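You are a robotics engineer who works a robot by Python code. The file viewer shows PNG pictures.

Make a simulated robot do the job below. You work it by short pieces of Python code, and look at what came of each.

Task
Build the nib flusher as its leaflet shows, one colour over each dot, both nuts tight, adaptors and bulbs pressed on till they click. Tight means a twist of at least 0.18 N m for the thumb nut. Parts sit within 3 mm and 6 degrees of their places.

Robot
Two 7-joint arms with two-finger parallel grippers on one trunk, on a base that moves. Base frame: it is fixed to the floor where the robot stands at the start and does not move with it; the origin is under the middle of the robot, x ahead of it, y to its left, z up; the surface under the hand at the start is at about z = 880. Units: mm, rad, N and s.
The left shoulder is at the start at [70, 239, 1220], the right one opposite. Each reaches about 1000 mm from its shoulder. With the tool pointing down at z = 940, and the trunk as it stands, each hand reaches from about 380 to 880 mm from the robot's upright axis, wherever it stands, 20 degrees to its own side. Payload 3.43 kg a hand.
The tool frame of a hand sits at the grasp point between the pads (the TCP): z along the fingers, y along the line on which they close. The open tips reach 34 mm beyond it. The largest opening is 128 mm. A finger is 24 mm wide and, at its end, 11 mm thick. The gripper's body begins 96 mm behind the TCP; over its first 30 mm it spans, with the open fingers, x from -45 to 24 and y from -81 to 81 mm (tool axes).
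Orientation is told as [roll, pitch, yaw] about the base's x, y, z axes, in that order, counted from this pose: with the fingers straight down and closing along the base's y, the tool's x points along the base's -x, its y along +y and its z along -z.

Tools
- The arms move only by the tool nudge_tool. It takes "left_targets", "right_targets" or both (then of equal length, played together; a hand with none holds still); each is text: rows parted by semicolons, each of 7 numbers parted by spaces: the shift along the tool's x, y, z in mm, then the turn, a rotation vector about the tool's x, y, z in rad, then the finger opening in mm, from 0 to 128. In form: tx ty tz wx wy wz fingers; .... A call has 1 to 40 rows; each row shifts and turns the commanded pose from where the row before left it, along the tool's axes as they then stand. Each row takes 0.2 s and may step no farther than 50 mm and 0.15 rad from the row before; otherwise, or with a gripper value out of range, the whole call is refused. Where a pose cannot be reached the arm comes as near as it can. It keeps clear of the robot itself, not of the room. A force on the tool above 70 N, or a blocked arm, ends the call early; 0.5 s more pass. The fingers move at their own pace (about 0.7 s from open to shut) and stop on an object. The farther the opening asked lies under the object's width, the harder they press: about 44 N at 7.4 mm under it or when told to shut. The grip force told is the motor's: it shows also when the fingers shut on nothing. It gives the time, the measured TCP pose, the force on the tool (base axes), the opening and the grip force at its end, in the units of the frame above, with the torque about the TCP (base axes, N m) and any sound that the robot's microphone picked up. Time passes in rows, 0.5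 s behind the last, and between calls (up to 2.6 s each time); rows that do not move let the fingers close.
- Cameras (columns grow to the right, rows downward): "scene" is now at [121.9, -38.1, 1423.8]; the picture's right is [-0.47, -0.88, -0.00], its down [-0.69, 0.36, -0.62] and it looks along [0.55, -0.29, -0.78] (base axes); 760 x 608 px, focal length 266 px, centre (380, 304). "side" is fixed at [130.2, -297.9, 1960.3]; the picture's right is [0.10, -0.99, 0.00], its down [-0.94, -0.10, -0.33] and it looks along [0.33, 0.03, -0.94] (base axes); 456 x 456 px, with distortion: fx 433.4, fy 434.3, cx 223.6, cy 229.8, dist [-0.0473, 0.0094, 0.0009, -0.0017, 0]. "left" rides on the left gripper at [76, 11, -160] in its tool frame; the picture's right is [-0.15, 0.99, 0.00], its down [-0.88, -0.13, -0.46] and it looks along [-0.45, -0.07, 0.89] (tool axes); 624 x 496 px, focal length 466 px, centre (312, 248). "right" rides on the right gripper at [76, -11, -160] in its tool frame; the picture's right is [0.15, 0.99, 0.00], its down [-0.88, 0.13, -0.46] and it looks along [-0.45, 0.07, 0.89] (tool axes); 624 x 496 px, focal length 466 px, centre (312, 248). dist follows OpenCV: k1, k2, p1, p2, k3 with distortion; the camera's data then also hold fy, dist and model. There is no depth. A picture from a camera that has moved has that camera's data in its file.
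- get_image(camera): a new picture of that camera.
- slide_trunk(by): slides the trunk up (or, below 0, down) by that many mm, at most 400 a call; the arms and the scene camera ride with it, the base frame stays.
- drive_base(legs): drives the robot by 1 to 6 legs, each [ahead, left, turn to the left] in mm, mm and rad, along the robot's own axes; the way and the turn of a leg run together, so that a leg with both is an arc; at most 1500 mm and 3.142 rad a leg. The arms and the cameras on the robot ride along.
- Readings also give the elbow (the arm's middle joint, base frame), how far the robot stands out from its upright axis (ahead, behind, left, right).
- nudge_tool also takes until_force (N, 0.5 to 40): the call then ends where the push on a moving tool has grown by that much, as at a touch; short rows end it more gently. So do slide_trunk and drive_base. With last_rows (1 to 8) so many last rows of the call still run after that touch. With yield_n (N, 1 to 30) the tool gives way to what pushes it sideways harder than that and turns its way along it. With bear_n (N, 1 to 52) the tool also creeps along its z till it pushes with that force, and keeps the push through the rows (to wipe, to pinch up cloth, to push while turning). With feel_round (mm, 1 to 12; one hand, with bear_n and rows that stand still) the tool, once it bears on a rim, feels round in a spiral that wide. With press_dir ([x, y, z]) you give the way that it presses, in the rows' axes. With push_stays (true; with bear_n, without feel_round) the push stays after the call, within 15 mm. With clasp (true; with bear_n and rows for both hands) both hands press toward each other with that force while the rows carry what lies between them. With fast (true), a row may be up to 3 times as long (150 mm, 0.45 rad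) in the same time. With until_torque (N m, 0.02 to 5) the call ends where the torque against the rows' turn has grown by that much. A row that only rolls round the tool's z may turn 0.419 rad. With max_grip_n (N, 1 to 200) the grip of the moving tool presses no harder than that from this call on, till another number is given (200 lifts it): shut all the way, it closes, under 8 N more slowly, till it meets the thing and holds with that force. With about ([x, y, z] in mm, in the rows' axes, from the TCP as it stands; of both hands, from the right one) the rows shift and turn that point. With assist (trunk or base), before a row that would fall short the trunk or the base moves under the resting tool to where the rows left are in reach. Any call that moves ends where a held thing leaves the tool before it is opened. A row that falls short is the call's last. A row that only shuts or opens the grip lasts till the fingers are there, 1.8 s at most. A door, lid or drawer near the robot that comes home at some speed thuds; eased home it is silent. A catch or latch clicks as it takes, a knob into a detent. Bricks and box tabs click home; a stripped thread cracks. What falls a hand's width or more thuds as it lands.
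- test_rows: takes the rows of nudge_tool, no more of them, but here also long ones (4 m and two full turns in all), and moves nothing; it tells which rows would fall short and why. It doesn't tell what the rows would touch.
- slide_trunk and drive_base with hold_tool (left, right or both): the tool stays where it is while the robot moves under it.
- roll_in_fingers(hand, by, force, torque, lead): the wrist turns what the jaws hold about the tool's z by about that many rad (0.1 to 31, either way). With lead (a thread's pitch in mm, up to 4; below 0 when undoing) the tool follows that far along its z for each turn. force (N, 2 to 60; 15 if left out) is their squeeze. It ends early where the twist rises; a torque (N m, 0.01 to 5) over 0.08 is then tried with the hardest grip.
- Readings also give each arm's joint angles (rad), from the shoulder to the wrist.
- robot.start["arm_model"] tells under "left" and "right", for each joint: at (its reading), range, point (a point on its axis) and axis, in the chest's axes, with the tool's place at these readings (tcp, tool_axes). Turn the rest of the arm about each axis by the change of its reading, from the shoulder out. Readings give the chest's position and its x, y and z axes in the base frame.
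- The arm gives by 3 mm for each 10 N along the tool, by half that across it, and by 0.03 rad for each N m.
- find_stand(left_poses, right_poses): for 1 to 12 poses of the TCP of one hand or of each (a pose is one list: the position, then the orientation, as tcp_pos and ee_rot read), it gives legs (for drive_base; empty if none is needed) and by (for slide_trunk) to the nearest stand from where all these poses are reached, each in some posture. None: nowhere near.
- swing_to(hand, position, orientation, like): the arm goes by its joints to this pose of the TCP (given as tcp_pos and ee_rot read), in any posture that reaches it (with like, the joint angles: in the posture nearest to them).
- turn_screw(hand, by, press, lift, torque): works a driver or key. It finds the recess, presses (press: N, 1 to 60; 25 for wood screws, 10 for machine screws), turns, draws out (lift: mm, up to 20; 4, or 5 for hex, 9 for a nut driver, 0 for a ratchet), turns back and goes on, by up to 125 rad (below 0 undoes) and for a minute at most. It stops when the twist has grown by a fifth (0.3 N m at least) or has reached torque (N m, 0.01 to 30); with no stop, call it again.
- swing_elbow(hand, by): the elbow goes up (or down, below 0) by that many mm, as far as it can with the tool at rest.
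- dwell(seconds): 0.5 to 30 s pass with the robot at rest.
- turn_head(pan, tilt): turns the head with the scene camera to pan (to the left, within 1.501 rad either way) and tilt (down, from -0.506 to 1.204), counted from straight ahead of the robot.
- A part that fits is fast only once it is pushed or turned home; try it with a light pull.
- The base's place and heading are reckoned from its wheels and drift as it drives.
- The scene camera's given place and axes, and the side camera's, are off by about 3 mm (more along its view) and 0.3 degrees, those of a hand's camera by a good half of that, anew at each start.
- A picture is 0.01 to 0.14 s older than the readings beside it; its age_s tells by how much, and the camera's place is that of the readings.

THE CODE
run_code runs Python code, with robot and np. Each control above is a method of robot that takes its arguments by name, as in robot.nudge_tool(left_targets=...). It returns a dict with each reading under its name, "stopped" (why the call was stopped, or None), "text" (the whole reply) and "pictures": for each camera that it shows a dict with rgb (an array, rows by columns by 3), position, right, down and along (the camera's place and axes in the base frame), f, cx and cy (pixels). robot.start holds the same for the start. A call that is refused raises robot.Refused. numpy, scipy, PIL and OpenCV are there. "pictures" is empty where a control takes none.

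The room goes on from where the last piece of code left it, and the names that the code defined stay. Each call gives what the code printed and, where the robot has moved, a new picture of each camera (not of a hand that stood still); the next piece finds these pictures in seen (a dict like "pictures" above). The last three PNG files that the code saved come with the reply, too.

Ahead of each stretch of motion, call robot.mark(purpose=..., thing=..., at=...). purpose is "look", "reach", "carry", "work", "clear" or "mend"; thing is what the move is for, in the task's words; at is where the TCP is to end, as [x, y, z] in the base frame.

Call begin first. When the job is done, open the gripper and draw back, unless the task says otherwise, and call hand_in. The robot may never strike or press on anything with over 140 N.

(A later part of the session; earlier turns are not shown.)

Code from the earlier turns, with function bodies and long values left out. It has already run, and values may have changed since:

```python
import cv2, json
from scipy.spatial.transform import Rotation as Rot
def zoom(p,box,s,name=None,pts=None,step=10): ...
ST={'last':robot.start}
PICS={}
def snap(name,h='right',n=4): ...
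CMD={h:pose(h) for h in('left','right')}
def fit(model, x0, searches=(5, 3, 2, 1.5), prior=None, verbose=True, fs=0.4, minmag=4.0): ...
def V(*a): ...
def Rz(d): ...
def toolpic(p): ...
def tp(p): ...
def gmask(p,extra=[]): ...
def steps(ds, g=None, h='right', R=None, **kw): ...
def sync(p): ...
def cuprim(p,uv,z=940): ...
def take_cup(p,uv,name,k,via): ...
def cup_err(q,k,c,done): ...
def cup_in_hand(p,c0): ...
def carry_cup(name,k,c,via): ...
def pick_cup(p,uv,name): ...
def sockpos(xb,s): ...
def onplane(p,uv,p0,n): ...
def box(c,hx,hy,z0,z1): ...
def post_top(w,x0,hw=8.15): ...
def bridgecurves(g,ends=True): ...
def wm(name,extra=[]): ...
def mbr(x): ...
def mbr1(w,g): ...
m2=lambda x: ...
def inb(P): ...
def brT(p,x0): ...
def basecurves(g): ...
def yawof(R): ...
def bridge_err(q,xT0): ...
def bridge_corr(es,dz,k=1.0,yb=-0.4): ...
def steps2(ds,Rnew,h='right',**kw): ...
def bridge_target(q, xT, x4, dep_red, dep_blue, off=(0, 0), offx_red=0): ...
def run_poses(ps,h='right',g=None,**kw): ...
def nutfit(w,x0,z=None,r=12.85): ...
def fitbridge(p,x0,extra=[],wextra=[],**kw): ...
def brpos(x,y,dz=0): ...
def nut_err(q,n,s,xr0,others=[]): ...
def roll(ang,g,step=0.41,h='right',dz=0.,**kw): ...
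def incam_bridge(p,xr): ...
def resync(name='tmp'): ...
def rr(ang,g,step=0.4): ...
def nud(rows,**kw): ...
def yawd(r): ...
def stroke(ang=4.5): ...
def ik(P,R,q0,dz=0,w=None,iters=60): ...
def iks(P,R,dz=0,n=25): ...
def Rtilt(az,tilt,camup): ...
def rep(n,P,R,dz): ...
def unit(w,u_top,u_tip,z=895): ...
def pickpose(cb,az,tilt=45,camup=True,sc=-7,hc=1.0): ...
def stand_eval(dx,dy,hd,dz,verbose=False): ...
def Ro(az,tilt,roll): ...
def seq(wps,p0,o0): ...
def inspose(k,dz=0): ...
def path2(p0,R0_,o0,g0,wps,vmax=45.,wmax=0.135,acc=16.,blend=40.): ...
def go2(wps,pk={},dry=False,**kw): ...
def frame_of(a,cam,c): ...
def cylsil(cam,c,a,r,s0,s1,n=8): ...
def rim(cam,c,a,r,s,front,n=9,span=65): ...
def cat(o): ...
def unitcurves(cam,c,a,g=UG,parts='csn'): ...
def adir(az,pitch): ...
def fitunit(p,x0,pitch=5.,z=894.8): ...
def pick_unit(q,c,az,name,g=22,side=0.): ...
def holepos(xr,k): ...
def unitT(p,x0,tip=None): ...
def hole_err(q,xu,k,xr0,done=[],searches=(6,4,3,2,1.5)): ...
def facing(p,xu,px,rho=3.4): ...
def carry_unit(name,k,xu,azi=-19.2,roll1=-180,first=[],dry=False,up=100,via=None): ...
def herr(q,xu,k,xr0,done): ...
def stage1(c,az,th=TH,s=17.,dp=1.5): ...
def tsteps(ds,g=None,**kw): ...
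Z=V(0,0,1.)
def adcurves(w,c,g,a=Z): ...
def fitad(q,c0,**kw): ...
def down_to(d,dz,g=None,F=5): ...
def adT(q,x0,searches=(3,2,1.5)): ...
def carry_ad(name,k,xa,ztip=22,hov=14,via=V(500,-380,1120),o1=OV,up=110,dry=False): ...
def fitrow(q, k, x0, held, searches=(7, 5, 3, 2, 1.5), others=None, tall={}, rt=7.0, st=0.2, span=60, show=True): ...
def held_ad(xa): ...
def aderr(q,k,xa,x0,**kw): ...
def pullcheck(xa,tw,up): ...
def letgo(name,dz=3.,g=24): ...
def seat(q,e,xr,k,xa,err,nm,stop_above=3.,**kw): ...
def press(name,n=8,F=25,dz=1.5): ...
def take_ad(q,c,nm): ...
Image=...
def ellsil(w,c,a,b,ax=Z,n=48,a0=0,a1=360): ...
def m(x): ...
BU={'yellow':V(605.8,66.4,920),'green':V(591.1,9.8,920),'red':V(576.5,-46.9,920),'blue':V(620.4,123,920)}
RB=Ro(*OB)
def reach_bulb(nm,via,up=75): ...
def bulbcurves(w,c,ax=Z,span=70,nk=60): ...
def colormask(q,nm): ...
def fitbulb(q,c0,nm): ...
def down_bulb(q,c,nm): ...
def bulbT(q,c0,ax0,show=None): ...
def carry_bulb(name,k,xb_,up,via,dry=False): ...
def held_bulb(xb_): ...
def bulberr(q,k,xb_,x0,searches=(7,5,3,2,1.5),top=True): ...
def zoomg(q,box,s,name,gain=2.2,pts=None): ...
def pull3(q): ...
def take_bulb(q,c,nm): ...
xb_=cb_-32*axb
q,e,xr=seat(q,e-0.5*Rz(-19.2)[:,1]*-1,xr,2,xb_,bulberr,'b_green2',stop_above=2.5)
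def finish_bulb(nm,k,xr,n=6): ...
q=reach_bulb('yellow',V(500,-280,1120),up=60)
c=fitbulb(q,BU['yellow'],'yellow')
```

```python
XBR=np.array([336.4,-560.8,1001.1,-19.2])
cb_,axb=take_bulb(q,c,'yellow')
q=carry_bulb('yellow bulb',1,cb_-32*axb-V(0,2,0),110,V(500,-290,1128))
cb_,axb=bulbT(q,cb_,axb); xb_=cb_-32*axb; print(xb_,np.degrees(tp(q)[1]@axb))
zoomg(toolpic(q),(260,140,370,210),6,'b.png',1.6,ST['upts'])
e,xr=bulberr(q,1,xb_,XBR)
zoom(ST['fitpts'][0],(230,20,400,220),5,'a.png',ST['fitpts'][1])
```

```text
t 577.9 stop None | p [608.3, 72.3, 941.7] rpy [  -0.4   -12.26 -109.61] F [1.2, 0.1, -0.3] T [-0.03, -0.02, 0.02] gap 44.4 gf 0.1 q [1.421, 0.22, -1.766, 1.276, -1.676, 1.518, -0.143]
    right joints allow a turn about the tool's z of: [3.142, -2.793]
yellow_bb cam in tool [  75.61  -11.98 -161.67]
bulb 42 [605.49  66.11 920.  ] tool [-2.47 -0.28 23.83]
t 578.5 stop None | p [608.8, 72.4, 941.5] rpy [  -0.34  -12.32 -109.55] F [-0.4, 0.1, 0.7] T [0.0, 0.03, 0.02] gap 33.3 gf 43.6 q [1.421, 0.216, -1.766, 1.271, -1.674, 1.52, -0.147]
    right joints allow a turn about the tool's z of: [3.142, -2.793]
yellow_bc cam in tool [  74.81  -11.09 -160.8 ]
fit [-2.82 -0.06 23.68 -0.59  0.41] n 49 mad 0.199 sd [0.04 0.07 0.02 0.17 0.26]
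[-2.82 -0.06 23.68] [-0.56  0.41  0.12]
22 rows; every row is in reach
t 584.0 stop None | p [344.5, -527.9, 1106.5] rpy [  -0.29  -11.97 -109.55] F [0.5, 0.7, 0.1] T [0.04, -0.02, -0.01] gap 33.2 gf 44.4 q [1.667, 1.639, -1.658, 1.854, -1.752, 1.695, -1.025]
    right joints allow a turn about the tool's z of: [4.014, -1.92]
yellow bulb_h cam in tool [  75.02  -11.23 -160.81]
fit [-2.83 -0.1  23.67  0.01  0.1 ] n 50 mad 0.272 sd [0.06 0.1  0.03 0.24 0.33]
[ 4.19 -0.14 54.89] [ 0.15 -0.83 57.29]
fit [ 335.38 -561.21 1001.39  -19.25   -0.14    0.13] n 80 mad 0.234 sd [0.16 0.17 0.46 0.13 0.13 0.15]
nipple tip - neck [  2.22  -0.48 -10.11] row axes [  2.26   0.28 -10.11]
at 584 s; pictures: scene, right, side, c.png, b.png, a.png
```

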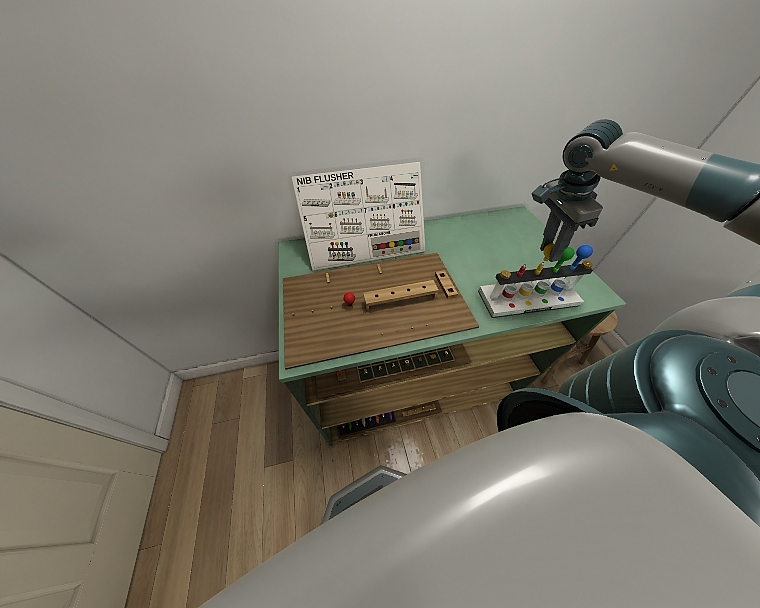

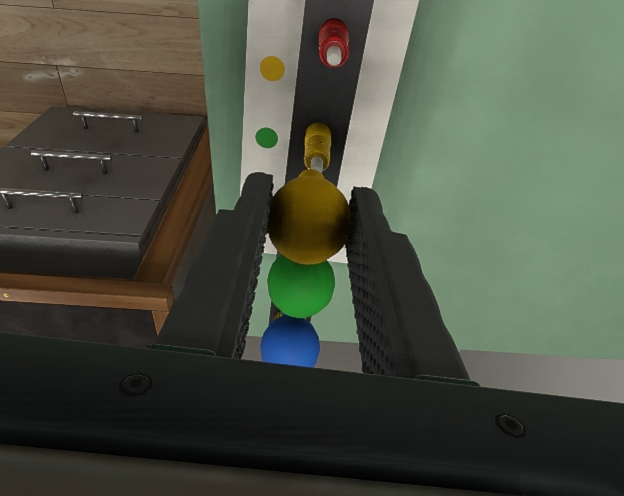

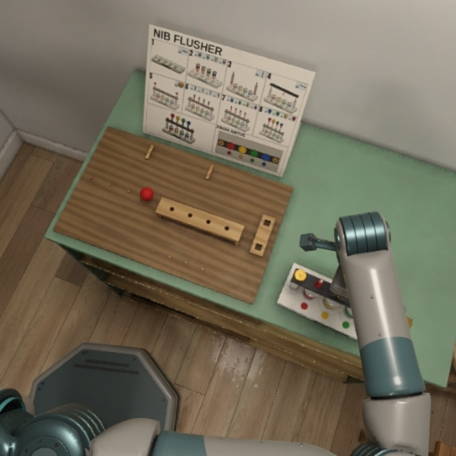

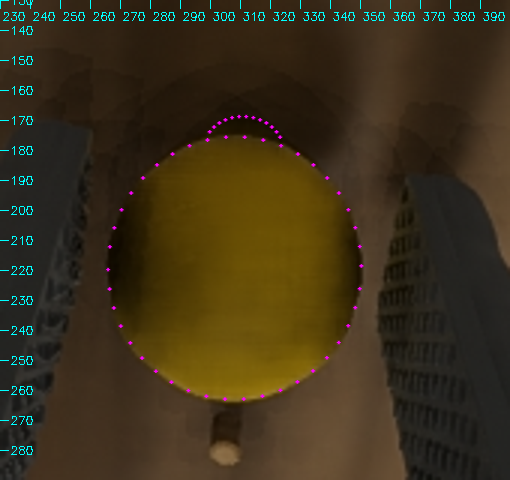

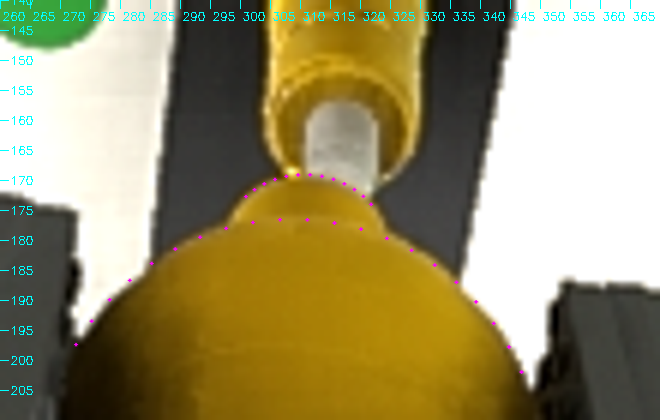

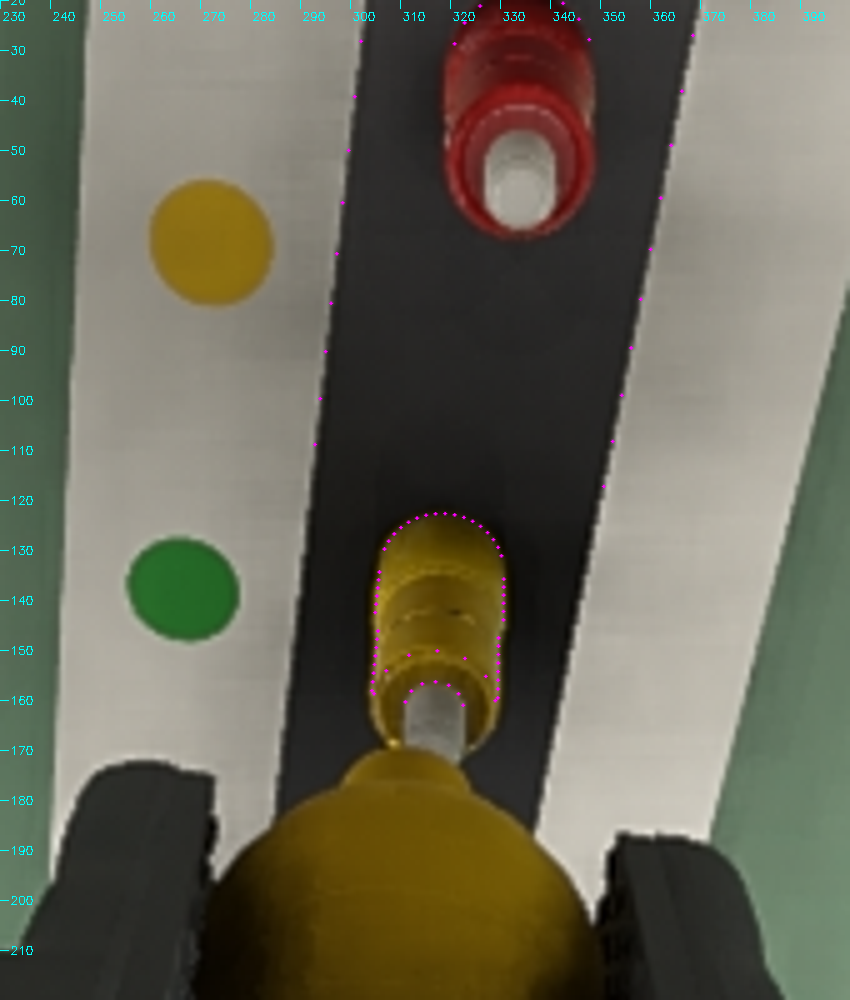

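```python
q,e,xr=seat(q,e,xr,1,xb_,bulberr,'b_yellow',stop_above=2.0)
zoomg(q,(280,125,350,195),12,'a.png',1.8)
```

```text
t 585.2 stop None | p [345.9, -528.2, 1099.8] rpy [  -0.29  -12.09 -109.55] F [-0.2, -0.2, -0.3] T [0.04, 0.02, -0.02] gap 33.2 gf 44.3 q [1.655, 1.634, -1.665, 1.848, -1.756, 1.677, -1.025]
    right joints allow a turn about the tool's z of: [4.014, -1.92]
b_yellowd cam in tool [  75.67  -10.3  -161.07]
fit [ 336.51 -560.75 1001.25  -19.19   -0.16    0.28] n 80 mad 0.164 sd [0.11 0.1  0.24 0.09 0.08 0.11]
nipple tip - neck [ 0.55  0.12 -3.58] row axes [ 0.48  0.29 -3.58]
t 587.1 stop None | p [347.7, -527.4, 1088.1] rpy [  -0.29  -12.09 -109.55] F [0.9, 1.7, -0.7] T [0.03, 0.01, 0.02] gap 33.2 gf 43.3 q [1.635, 1.632, -1.677, 1.847, -1.763, 1.644, -1.018]
    right joints allow a turn about the tool's z of: [4.014, -1.92]
b_yellowe cam in tool [  74.63  -12.02 -160.43]
fit [ 335.44 -560.35 1001.03  -19.23   -0.1     0.19] n 72 mad 0.185 sd [0.12 0.11 0.24 0.1  0.09 0.12]
nipple tip - neck [-0.08  0.03  8.33] row axes [-0.08  0.    8.33]
at 587 s; pictures: scene, right, side, a.png
```

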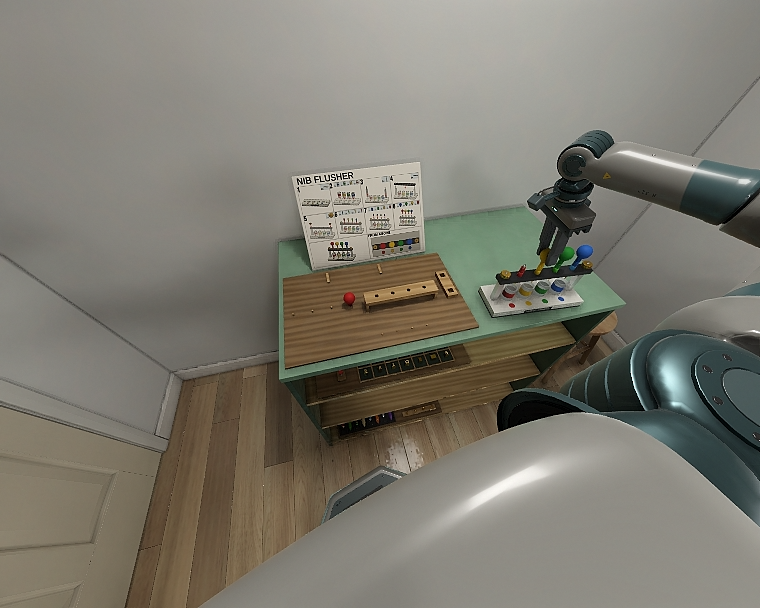

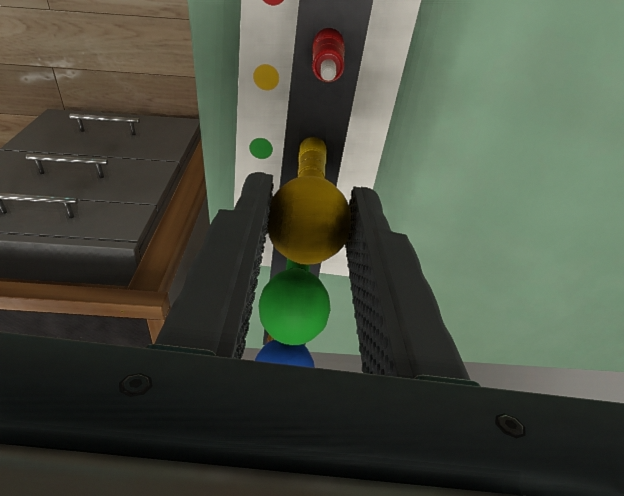

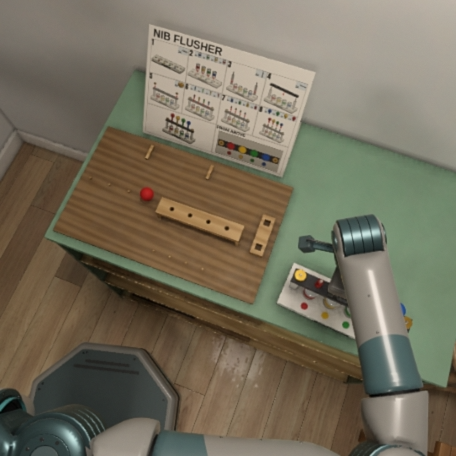

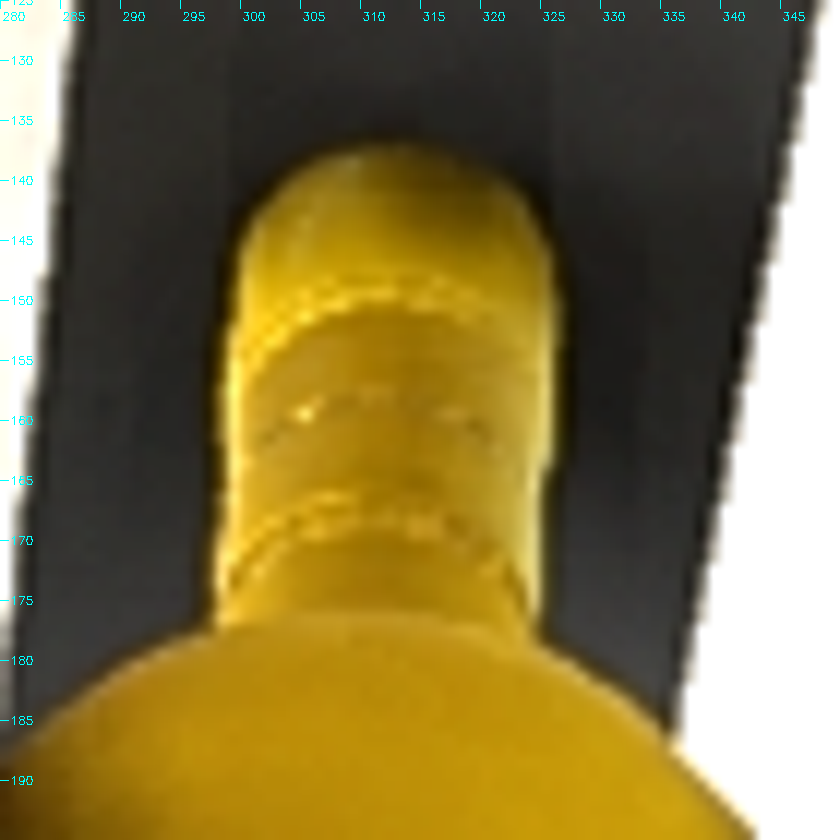

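```python
heard=finish_bulb('yellow',1,xr)
```

```text
t 588.7 stop None | p [347.3, -526.6, 1087.2] rpy [   0.    -12.61 -109.61] F [-0.9, -1.8, 19.0] T [-0.27, 0.1, -0.02] gap 33.2 gf 44.1 q [1.625, 1.627, -1.681, 1.847, -1.773, 1.634, -1.009]
    right joints allow a turn about the tool's z of: [4.014, -1.92] | heard: snap
b_yellowf cam in tool [  76.12  -10.8  -159.05]
fit [ 336.36 -560.14 1001.04  -19.2     0.02    0.59] n 70 mad 0.174 sd [0.09 0.11 0.22 0.08 0.07 0.12]
nipple tip - neck [-0.12 -0.39 10.89] row axes [ 0.02 -0.41 10.89]
t 589.7 stop None | p [347.8, -529.8, 1086.6] rpy [  -0.34  -12.09 -109.66] F [-0.6, -0.1, 0.6] T [-0.01, -0.01, -0.02] gap 33.2 gf 44.1 q [1.625, 1.632, -1.674, 1.845, -1.763, 1.637, -1.018]
    right joints allow a turn about the tool's z of: [4.014, -1.92]
b_yellowg cam in tool [  76.03  -12.08 -160.92]
[ 0.18 -2.71  1.3 ]
at 590 s; pictures: scene, side, a.png
```

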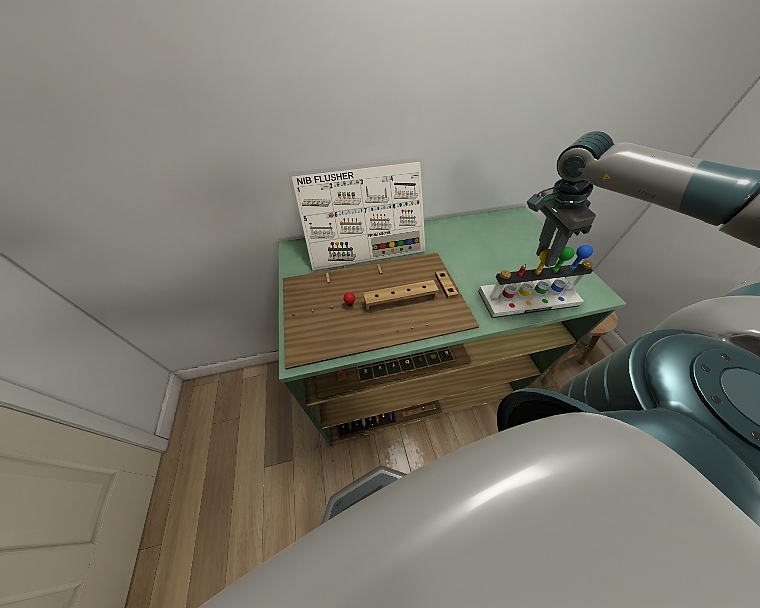

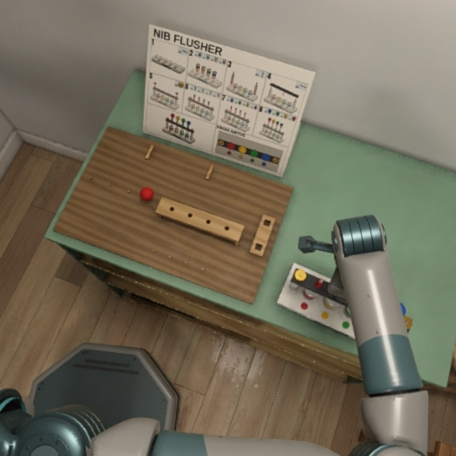

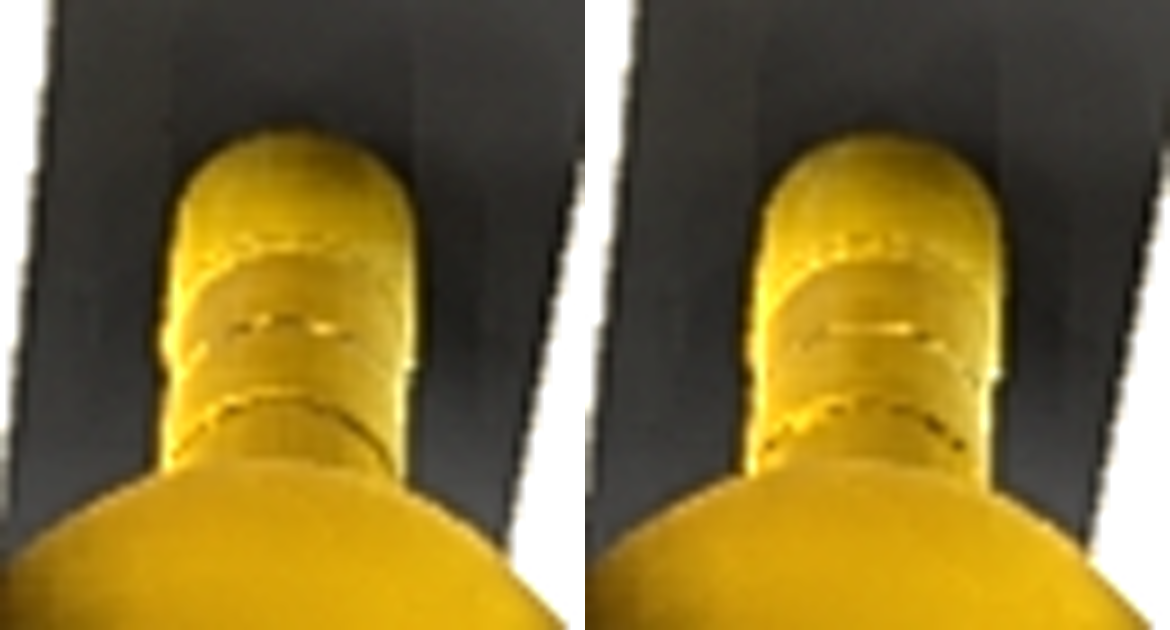

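```python
r=steps([(0,0,1.5),(0,0,1)])
q2=snap('b_yellowg2',n=6); print(tp(q2)[0]-tp(PICS['b_yellowf'])[0])
Image.fromarray(np.hstack([cv2.resize(np.clip(np.asarray(p_['rgb'],float)[125:195,280:345]*2,0,255).astype(np.uint8),None,fx=9,fy=9,interpolation=cv2.INTER_CUBIC) for p_ in (PICS['b_yellowf'],q2)])).save('a.png')
```

```text
t 590.5 stop None | p [346.8, -528.0, 1090.2] rpy [  -0.34  -12.09 -109.66] F [0.3, 0.6, 0.1] T [0.03, -0.01, 0.0] gap 33.2 gf 43.7 q [1.627, 1.634, -1.669, 1.847, -1.761, 1.646, -1.018]
    right joints allow a turn about the tool's z of: [4.014, -1.92]
b_yellowg2 cam in tool [  75.81  -11.29 -158.73]
[-0.4  -1.7   2.73]
at 590 s; pictures: scene, side, a.png
```

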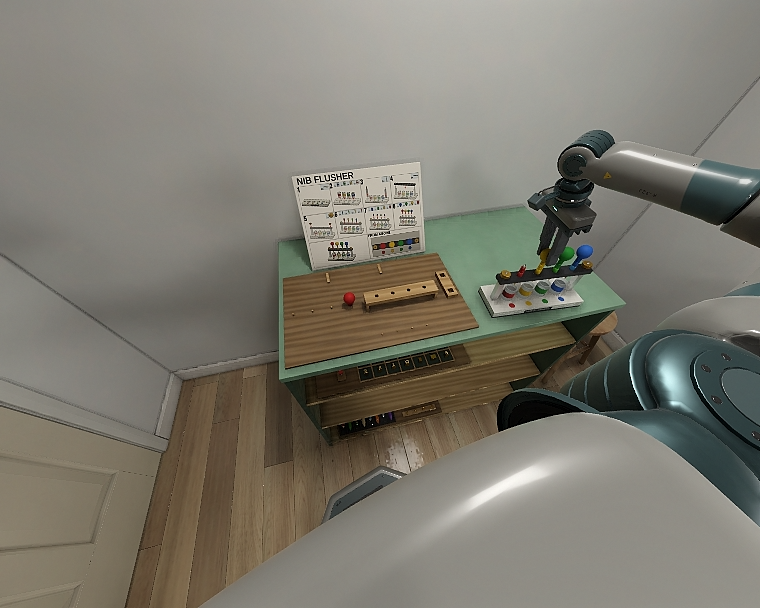

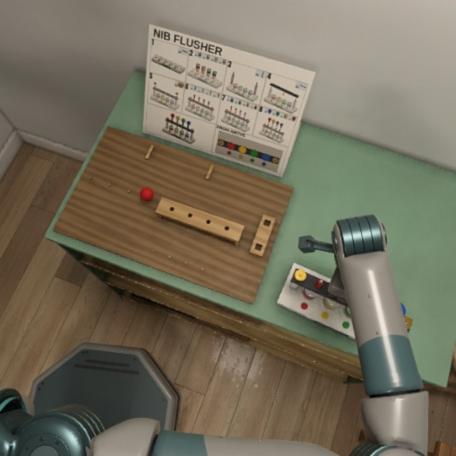

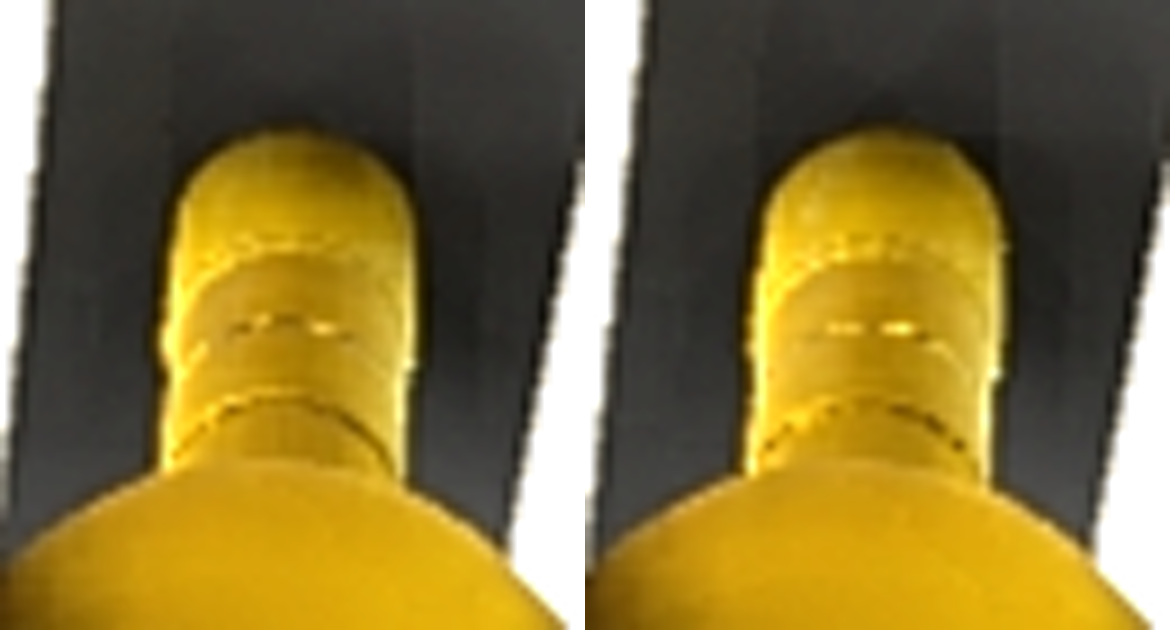

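```python
r=letgo('yellow bulb',3.4,g=50)
q=snap('b_yellowh'); zoomg(q,(240,110,390,350),3,'b.png',gain=1.6); sync(q)
q=reach_bulb('red',V(490,-300,1115),up=60)
c=fitbulb(q,BU['red'],'red')
zoom(ST['fitpts'][0],(230,90,400,250),5,'a.png',ST['fitpts'][1])
```

```text
t 591.5 stop None | p [347.2, -528.2, 1085.8] rpy [  -0.34  -12.03 -109.66] F [0.4, -0.8, 0.2] T [-0.02, 0.01, -0.02] gap 50.4 gf 0.1 q [1.621, 1.63, -1.672, 1.845, -1.763, 1.639, -1.016]
    right joints allow a turn about the tool's z of: [4.014, -1.92]
b_yellowh cam in tool [  75.44  -11.01 -160.08]
19 rows; every row is in reach
t 596.5 stop None | p [579.3, -44.2, 989.6] rpy [  -0.34  -12.09 -109.66] F [-0.3, -1.1, 0.7] T [-0.02, 0.0, -0.03] gap 50.4 gf 0.0 q [1.44, 0.513, -1.674, 1.569, -1.716, 1.611, -0.155]
    right joints allow a turn about the tool's z of: [3.142, -2.793]
red_ba cam in tool [  76.71  -10.36 -161.7 ]
bulb 44 [577.81 -46.92 920.  ] tool [10.97 -1.75 70.24]
at 597 s; pictures: scene, right, side, b.png, a.png
```

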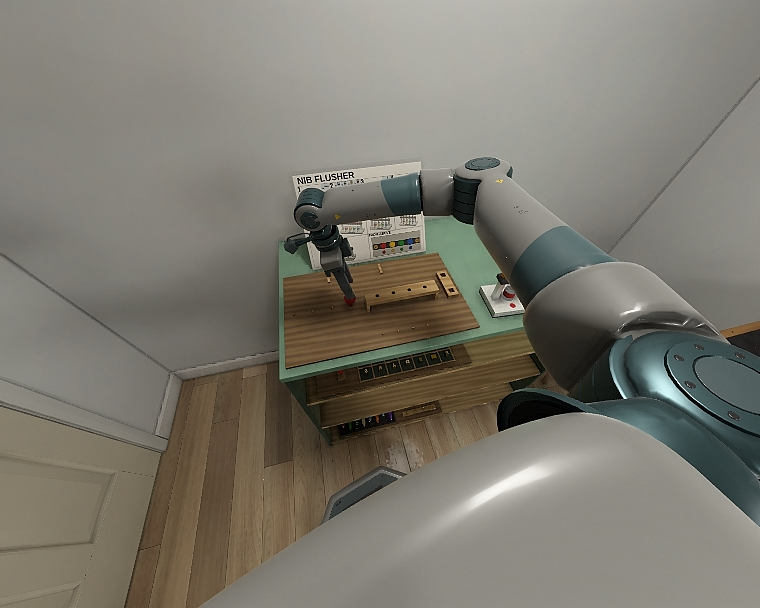

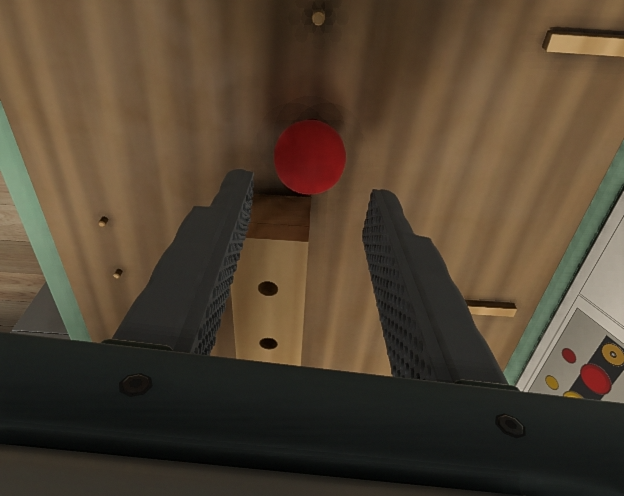

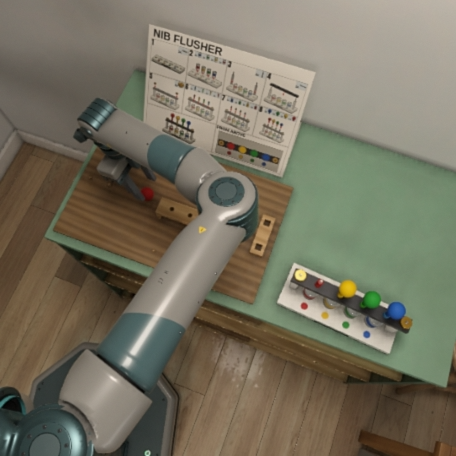

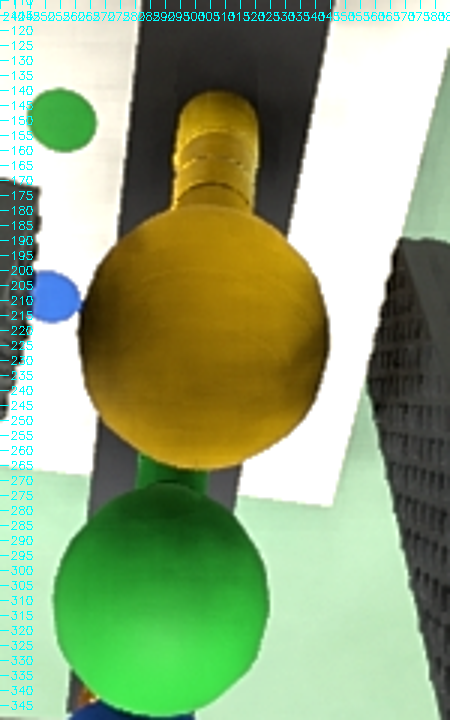

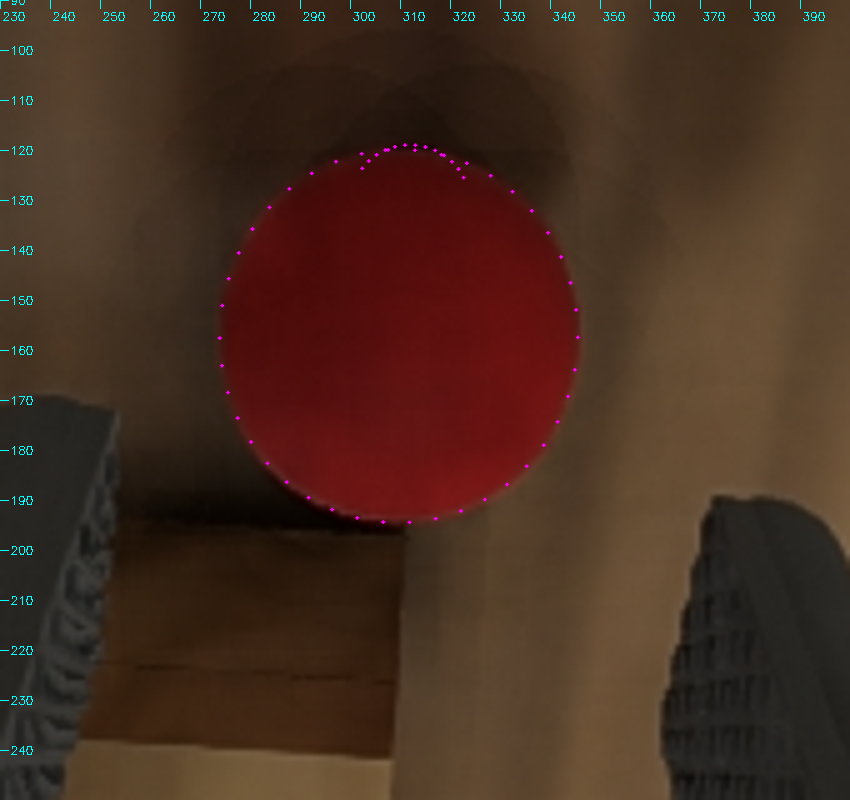

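```python
cb_,axb=take_bulb(q,c,'red')
q=carry_bulb('red bulb',0,cb_-32*axb-V(0,2,0),110,V(490,-300,1125))
cb_,axb=bulbT(q,cb_,axb); xb_=cb_-32*axb; print(xb_,np.degrees(tp(q)[1]@axb))
zoomg(toolpic(q),(260,140,370,210),6,'b.png',1.6,ST['upts'])
e,xr=bulberr(q,0,xb_,XBR)
zoom(ST['fitpts'][0],(230,20,400,220),5,'a.png',ST['fitpts'][1])
```

```text
t 598.1 stop None | p [577.5, -42.7, 939.5] rpy [  -0.34  -12.2  -109.49] F [0.1, -0.2, 0.4] T [0.02, -0.01, -0.01] gap 43.9 gf 0.1 q [1.368, 0.494, -1.7, 1.525, -1.773, 1.548, -0.162]
    right joints allow a turn about the tool's z of: [3.316, -2.793]
red_bb cam in tool [  75.84  -12.2  -158.34]
bulb 46 [576.59 -45.97 920.  ] tool [ 0.31  0.94 17.69]
t 598.9 stop None | p [577.7, -42.5, 939.2] rpy [  -0.34  -12.09 -109.49] F [-0.6, -0.5, 1.9] T [-0.04, 0.01, 0.01] gap 33.1 gf 43.9 q [1.368, 0.492, -1.7, 1.52, -1.773, 1.546, -0.166]
    right joints allow a turn about the tool's z of: [3.316, -2.793]
red_bc cam in tool [  75.93  -10.87 -158.46]
fit [ 0.15 -0.18 17.63  0.42 -1.02] n 47 mad 0.186 sd [0.04 0.08 0.02 0.13 0.21]
[ 0.15 -0.18 17.63] [ 0.4  -1.03 -0.07]
18 rows; every row is in reach
t 603.7 stop None | p [363.4, -481.7, 1104.2] rpy [  -0.17  -11.97 -109.66] F [-0.9, -0.8, 0.4] T [0.0, 0.0, -0.01] gap 33.2 gf 44.1 q [1.573, 1.578, -1.58, 1.93, -1.735, 1.696, -0.885]
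    right joints allow a turn about the tool's z of: [3.84, -2.094]
red bulb_h cam in tool [  76.43  -10.9  -161.13]
fit [ 0.11 -0.12 17.61 -0.32 -1.91] n 47 mad 0.137 sd [0.02 0.05 0.01 0.09 0.16]
[ 6.77  1.73 48.86] [-3.04  1.05 57.21]
fit [ 337.2  -561.14 1001.36  -19.35   -0.36   -0.06] n 101 mad 0.233 sd [0.28 0.18 0.39 0.15 0.11 0.12]
nipple tip - neck [ -1.71   0.36 -13.33] row axes [ -1.73  -0.22 -13.33]
at 604 s; pictures: scene, right, side, c.png, b.png, a.png
```

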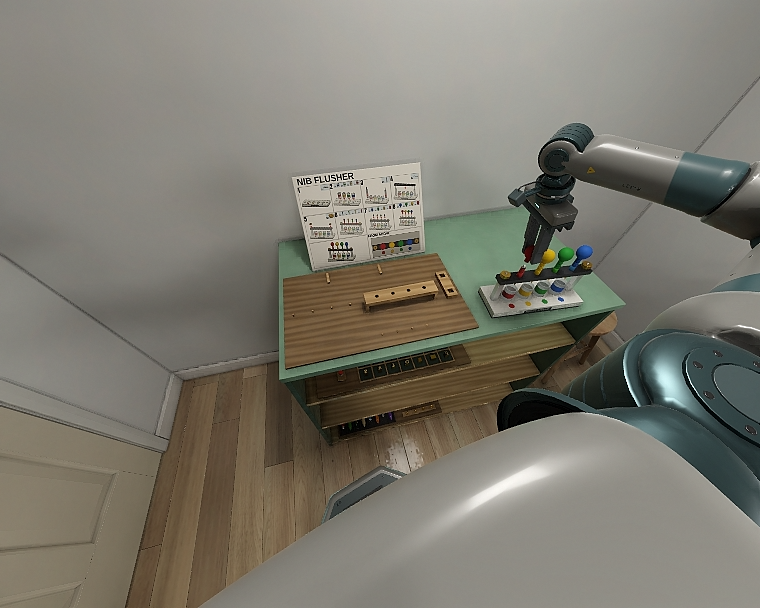

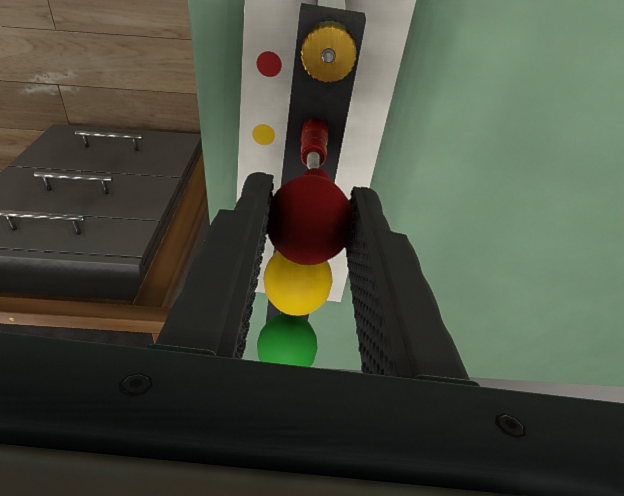

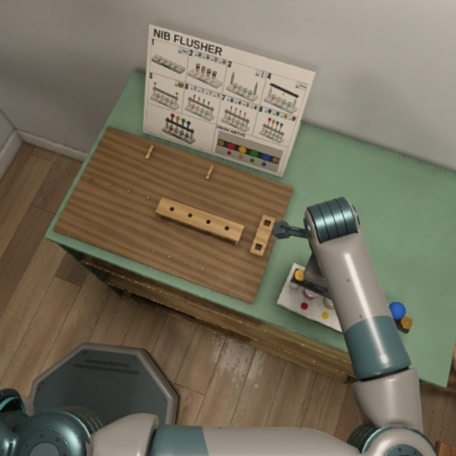

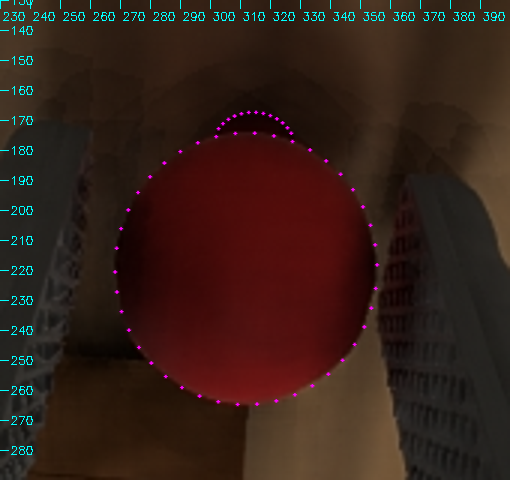

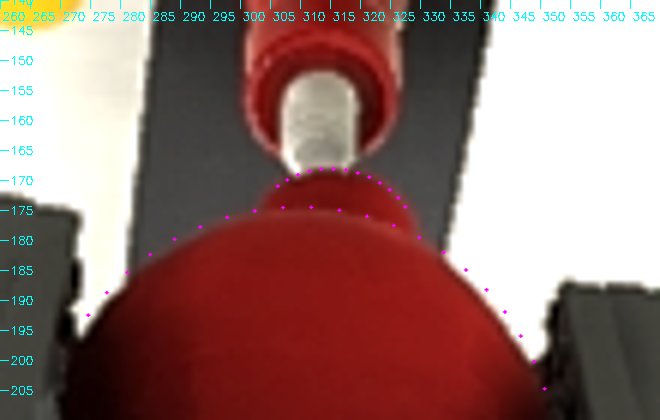

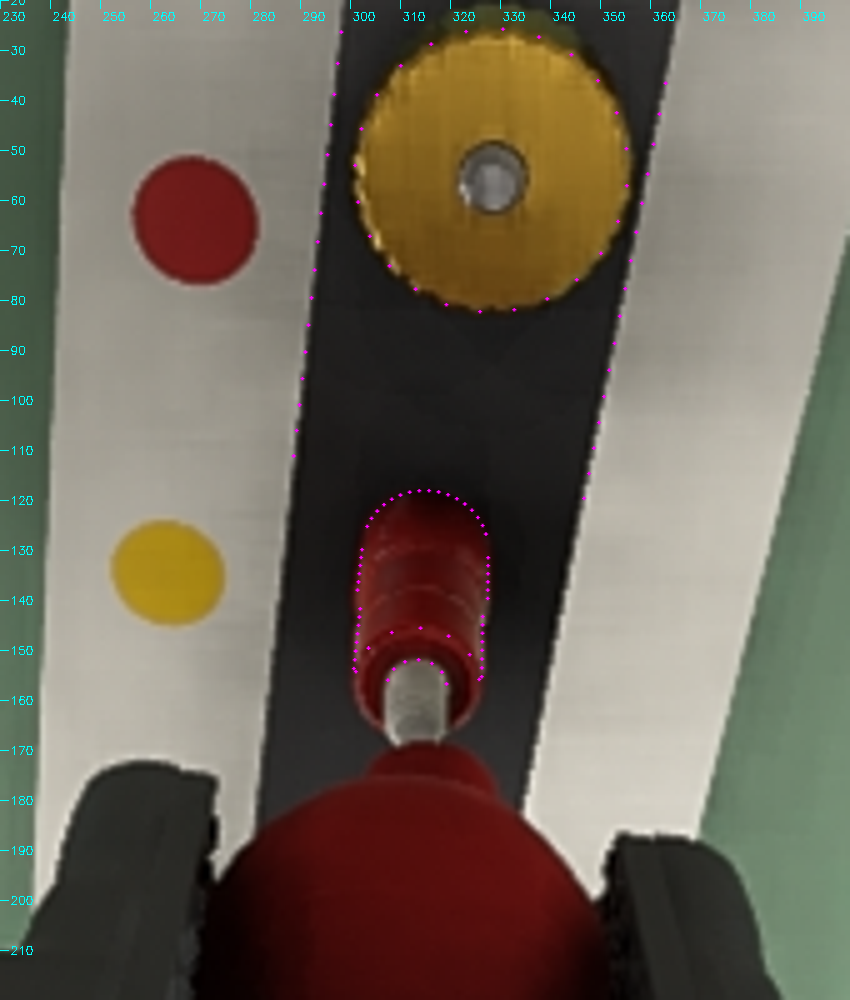

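```python
def bulbfree(q,c0,ax0):
    qt=toolpic(q); qt['mask']=gmask(q)
    axf=lambda x:(ax0+V(x[3],x[4],0)*np.pi/180)/np.linalg.norm(ax0+V(x[3],x[4],0)*np.pi/180)
    m=lambda x:[(qt,bulbcurves(qt,x[:3],axf(x),span=62,nk=50),0)]
    x=fit(m,np.r_[c0,0,0],searches=(3,2,1.5),prior=lambda x:np.array([x[3]/6,x[4]/6]),minmag=2.5,verbose=False); return x[:3],axf(x)
ax_=Z@RB
for nm,c0 in(('blue',V(-.4,0,22.3)),('green',V(-2.6,0,21.7)),('yellow',V(-2.8,0,23.6)),('red',cb_)):
    print(nm,[bulbfree(PICS[k_],c0,ax_ if nm!='red' else axb)[0].round(2) for k_ in(nm+'_bc',nm+' bulb_h')])
```

```text
blue [array([ 0.12, -0.09, 21.03]), array([-0.12, -0.07, 21.93])]
green [array([-2.41, -0.19, 21.07]), array([-2.35, -0.2 , 21.12])]
yellow [array([-1.99, -0.19, 21.95]), array([-1.93, -0.18, 21.83])]
red [array([-0.18, -0.16, 18.3 ]), array([-1.04, -0.  , 19.75])]
at 604 s; pictures: none, as the robot has not moved
```

```python
cb_,axb=bulbT(q,V(-0.85,-0.05,19.3),axb); xb_=cb_-32*axb
e,xr=bulberr(q,0,xb_,xr,searches=(3,2,1.5)); t,Rt=tp(q); aw=Rt@axb; print(np.degrees(aw))
rv=np.cross(aw,Z); p0,R0_=CMD['right']; k0=p0+R0_@xb_; h=-e[2]-3; ps=[]
for f,g_ in((0.35,0.15),(0.75,0.4),(1,0.7),(1,0.9),(1,1)):
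    Rn=Rot.from_rotvec(f*rv).as_matrix()@R0_; ps.append((k0+V(0.9*e[0]*f,0.9*e[1]*f,-h*g_)-Rn@xb_,Rn))
r=run_poses(ps,until_force=4)
q=snap('b_redd'); e,xr=bulberr(q,0,xb_,xr,searches=(6,4,3,2,1.5)); print(np.degrees(tp(q)[1]@axb))
zoom(ST['fitpts'][0],(260,110,370,210),8,'a.png',ST['fitpts'][1])
```

```text
fit [-0.8  -0.04 19.32 -0.84 -0.07] n 48 mad 0.192 sd [0.03 0.08 0.02 0.14 0.24]
fit [ 337.18 -561.09 1001.36  -19.37   -0.32   -0.03] n 101 mad 0.208 sd [0.25 0.17 0.35 0.13 0.1  0.1 ]
nipple tip - neck [ -1.52   1.21 -11.85] row axes [ -1.83   0.64 -11.85]
[-3.37  0.29 57.2 ]
t 605.1 stop None | p [365.4, -479.4, 1096.8] rpy [  -3.55  -12.55 -108.86] F [0.1, -0.3, -0.2] T [-0.01, -0.03, 0.02] gap 33.2 gf 43.8 q [1.557, 1.543, -1.587, 1.89, -1.714, 1.726, -0.897]
    right joints allow a turn about the tool's z of: [3.84, -2.094]
b_redd cam in tool [  76.39  -12.1  -159.78]
fit [ 335.14 -559.35 1000.71  -19.5    -0.26    0.08] n 99 mad 0.236 sd [0.38 0.27 0.56 0.2  0.14 0.12]
nipple tip - neck [-0.29 -0.44 -3.65] row axes [-0.13 -0.51 -3.65]
[ 0.09 -0.4  57.29]
at 605 s; pictures: scene, right, side, a.png
```

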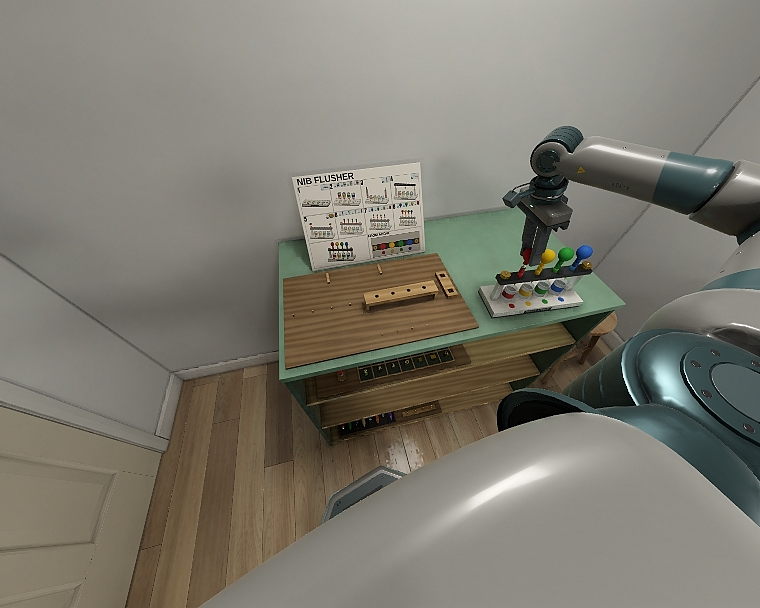

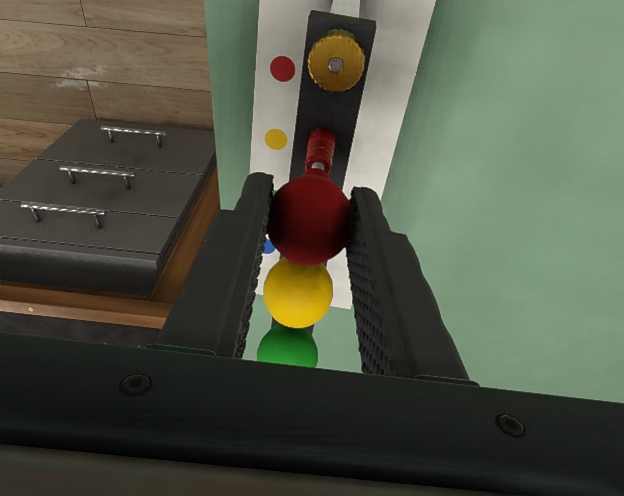

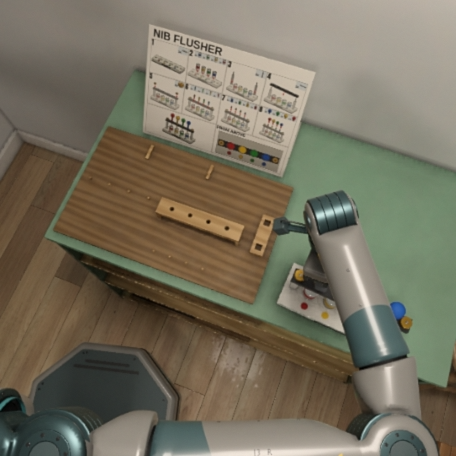

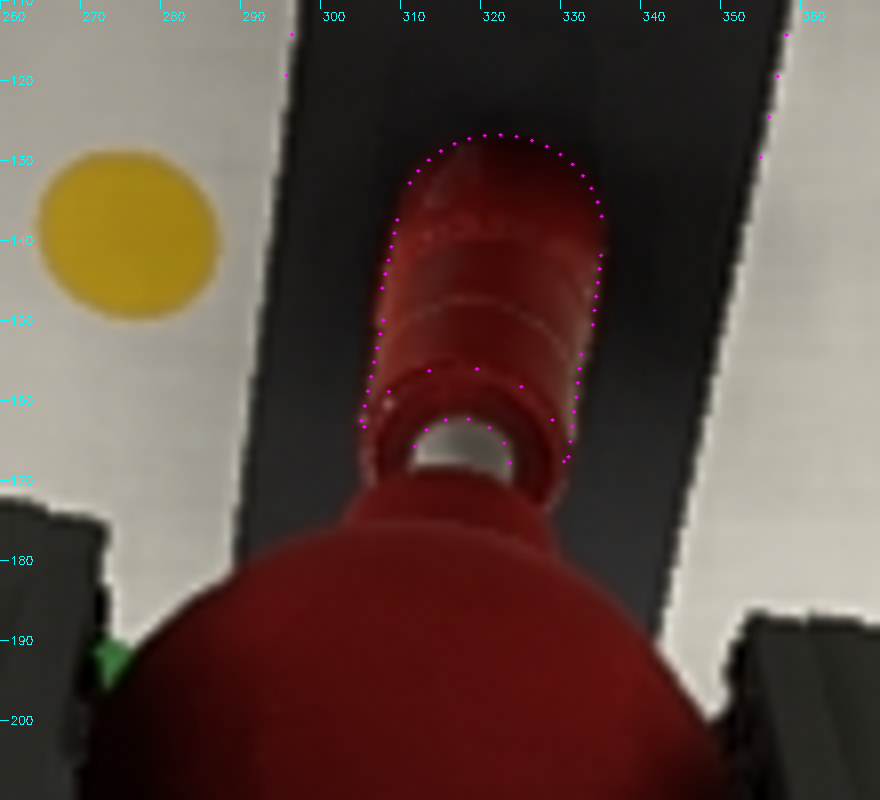

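```python
r=steps([(-0.1,0,-1),(0,0,-1.5),(0,0,-2),(0,0,-2),(0,0,-2),(0,0,-2),(0,0,-1)],until_force=4)
q=snap('b_rede'); e,xr=bulberr(q,0,xb_,xr,searches=(4,3,2,1.5)); zoomg(q,(280,125,350,195),12,'a.png',2.2)
```

```text
t 607.0 stop None | p [365.7, -479.0, 1084.7] rpy [  -3.55  -12.55 -108.86] F [0.6, -0.3, 0.9] T [-0.01, -0.02, 0.0] gap 33.2 gf 43.5 q [1.534, 1.541, -1.599, 1.888, -1.726, 1.695, -0.892]
    right joints allow a turn about the tool's z of: [3.84, -2.094]
b_rede cam in tool [  73.99  -11.45 -159.39]
fit [ 335.85 -561.74 1000.92  -19.32   -0.11    0.52] n 93 mad 0.207 sd [0.24 0.16 0.3  0.13 0.09 0.1 ]
nipple tip - neck [-0.11  0.04  8.47] row axes [-0.12  0.    8.47]
at 607 s; pictures: scene, right, side, a.png
```

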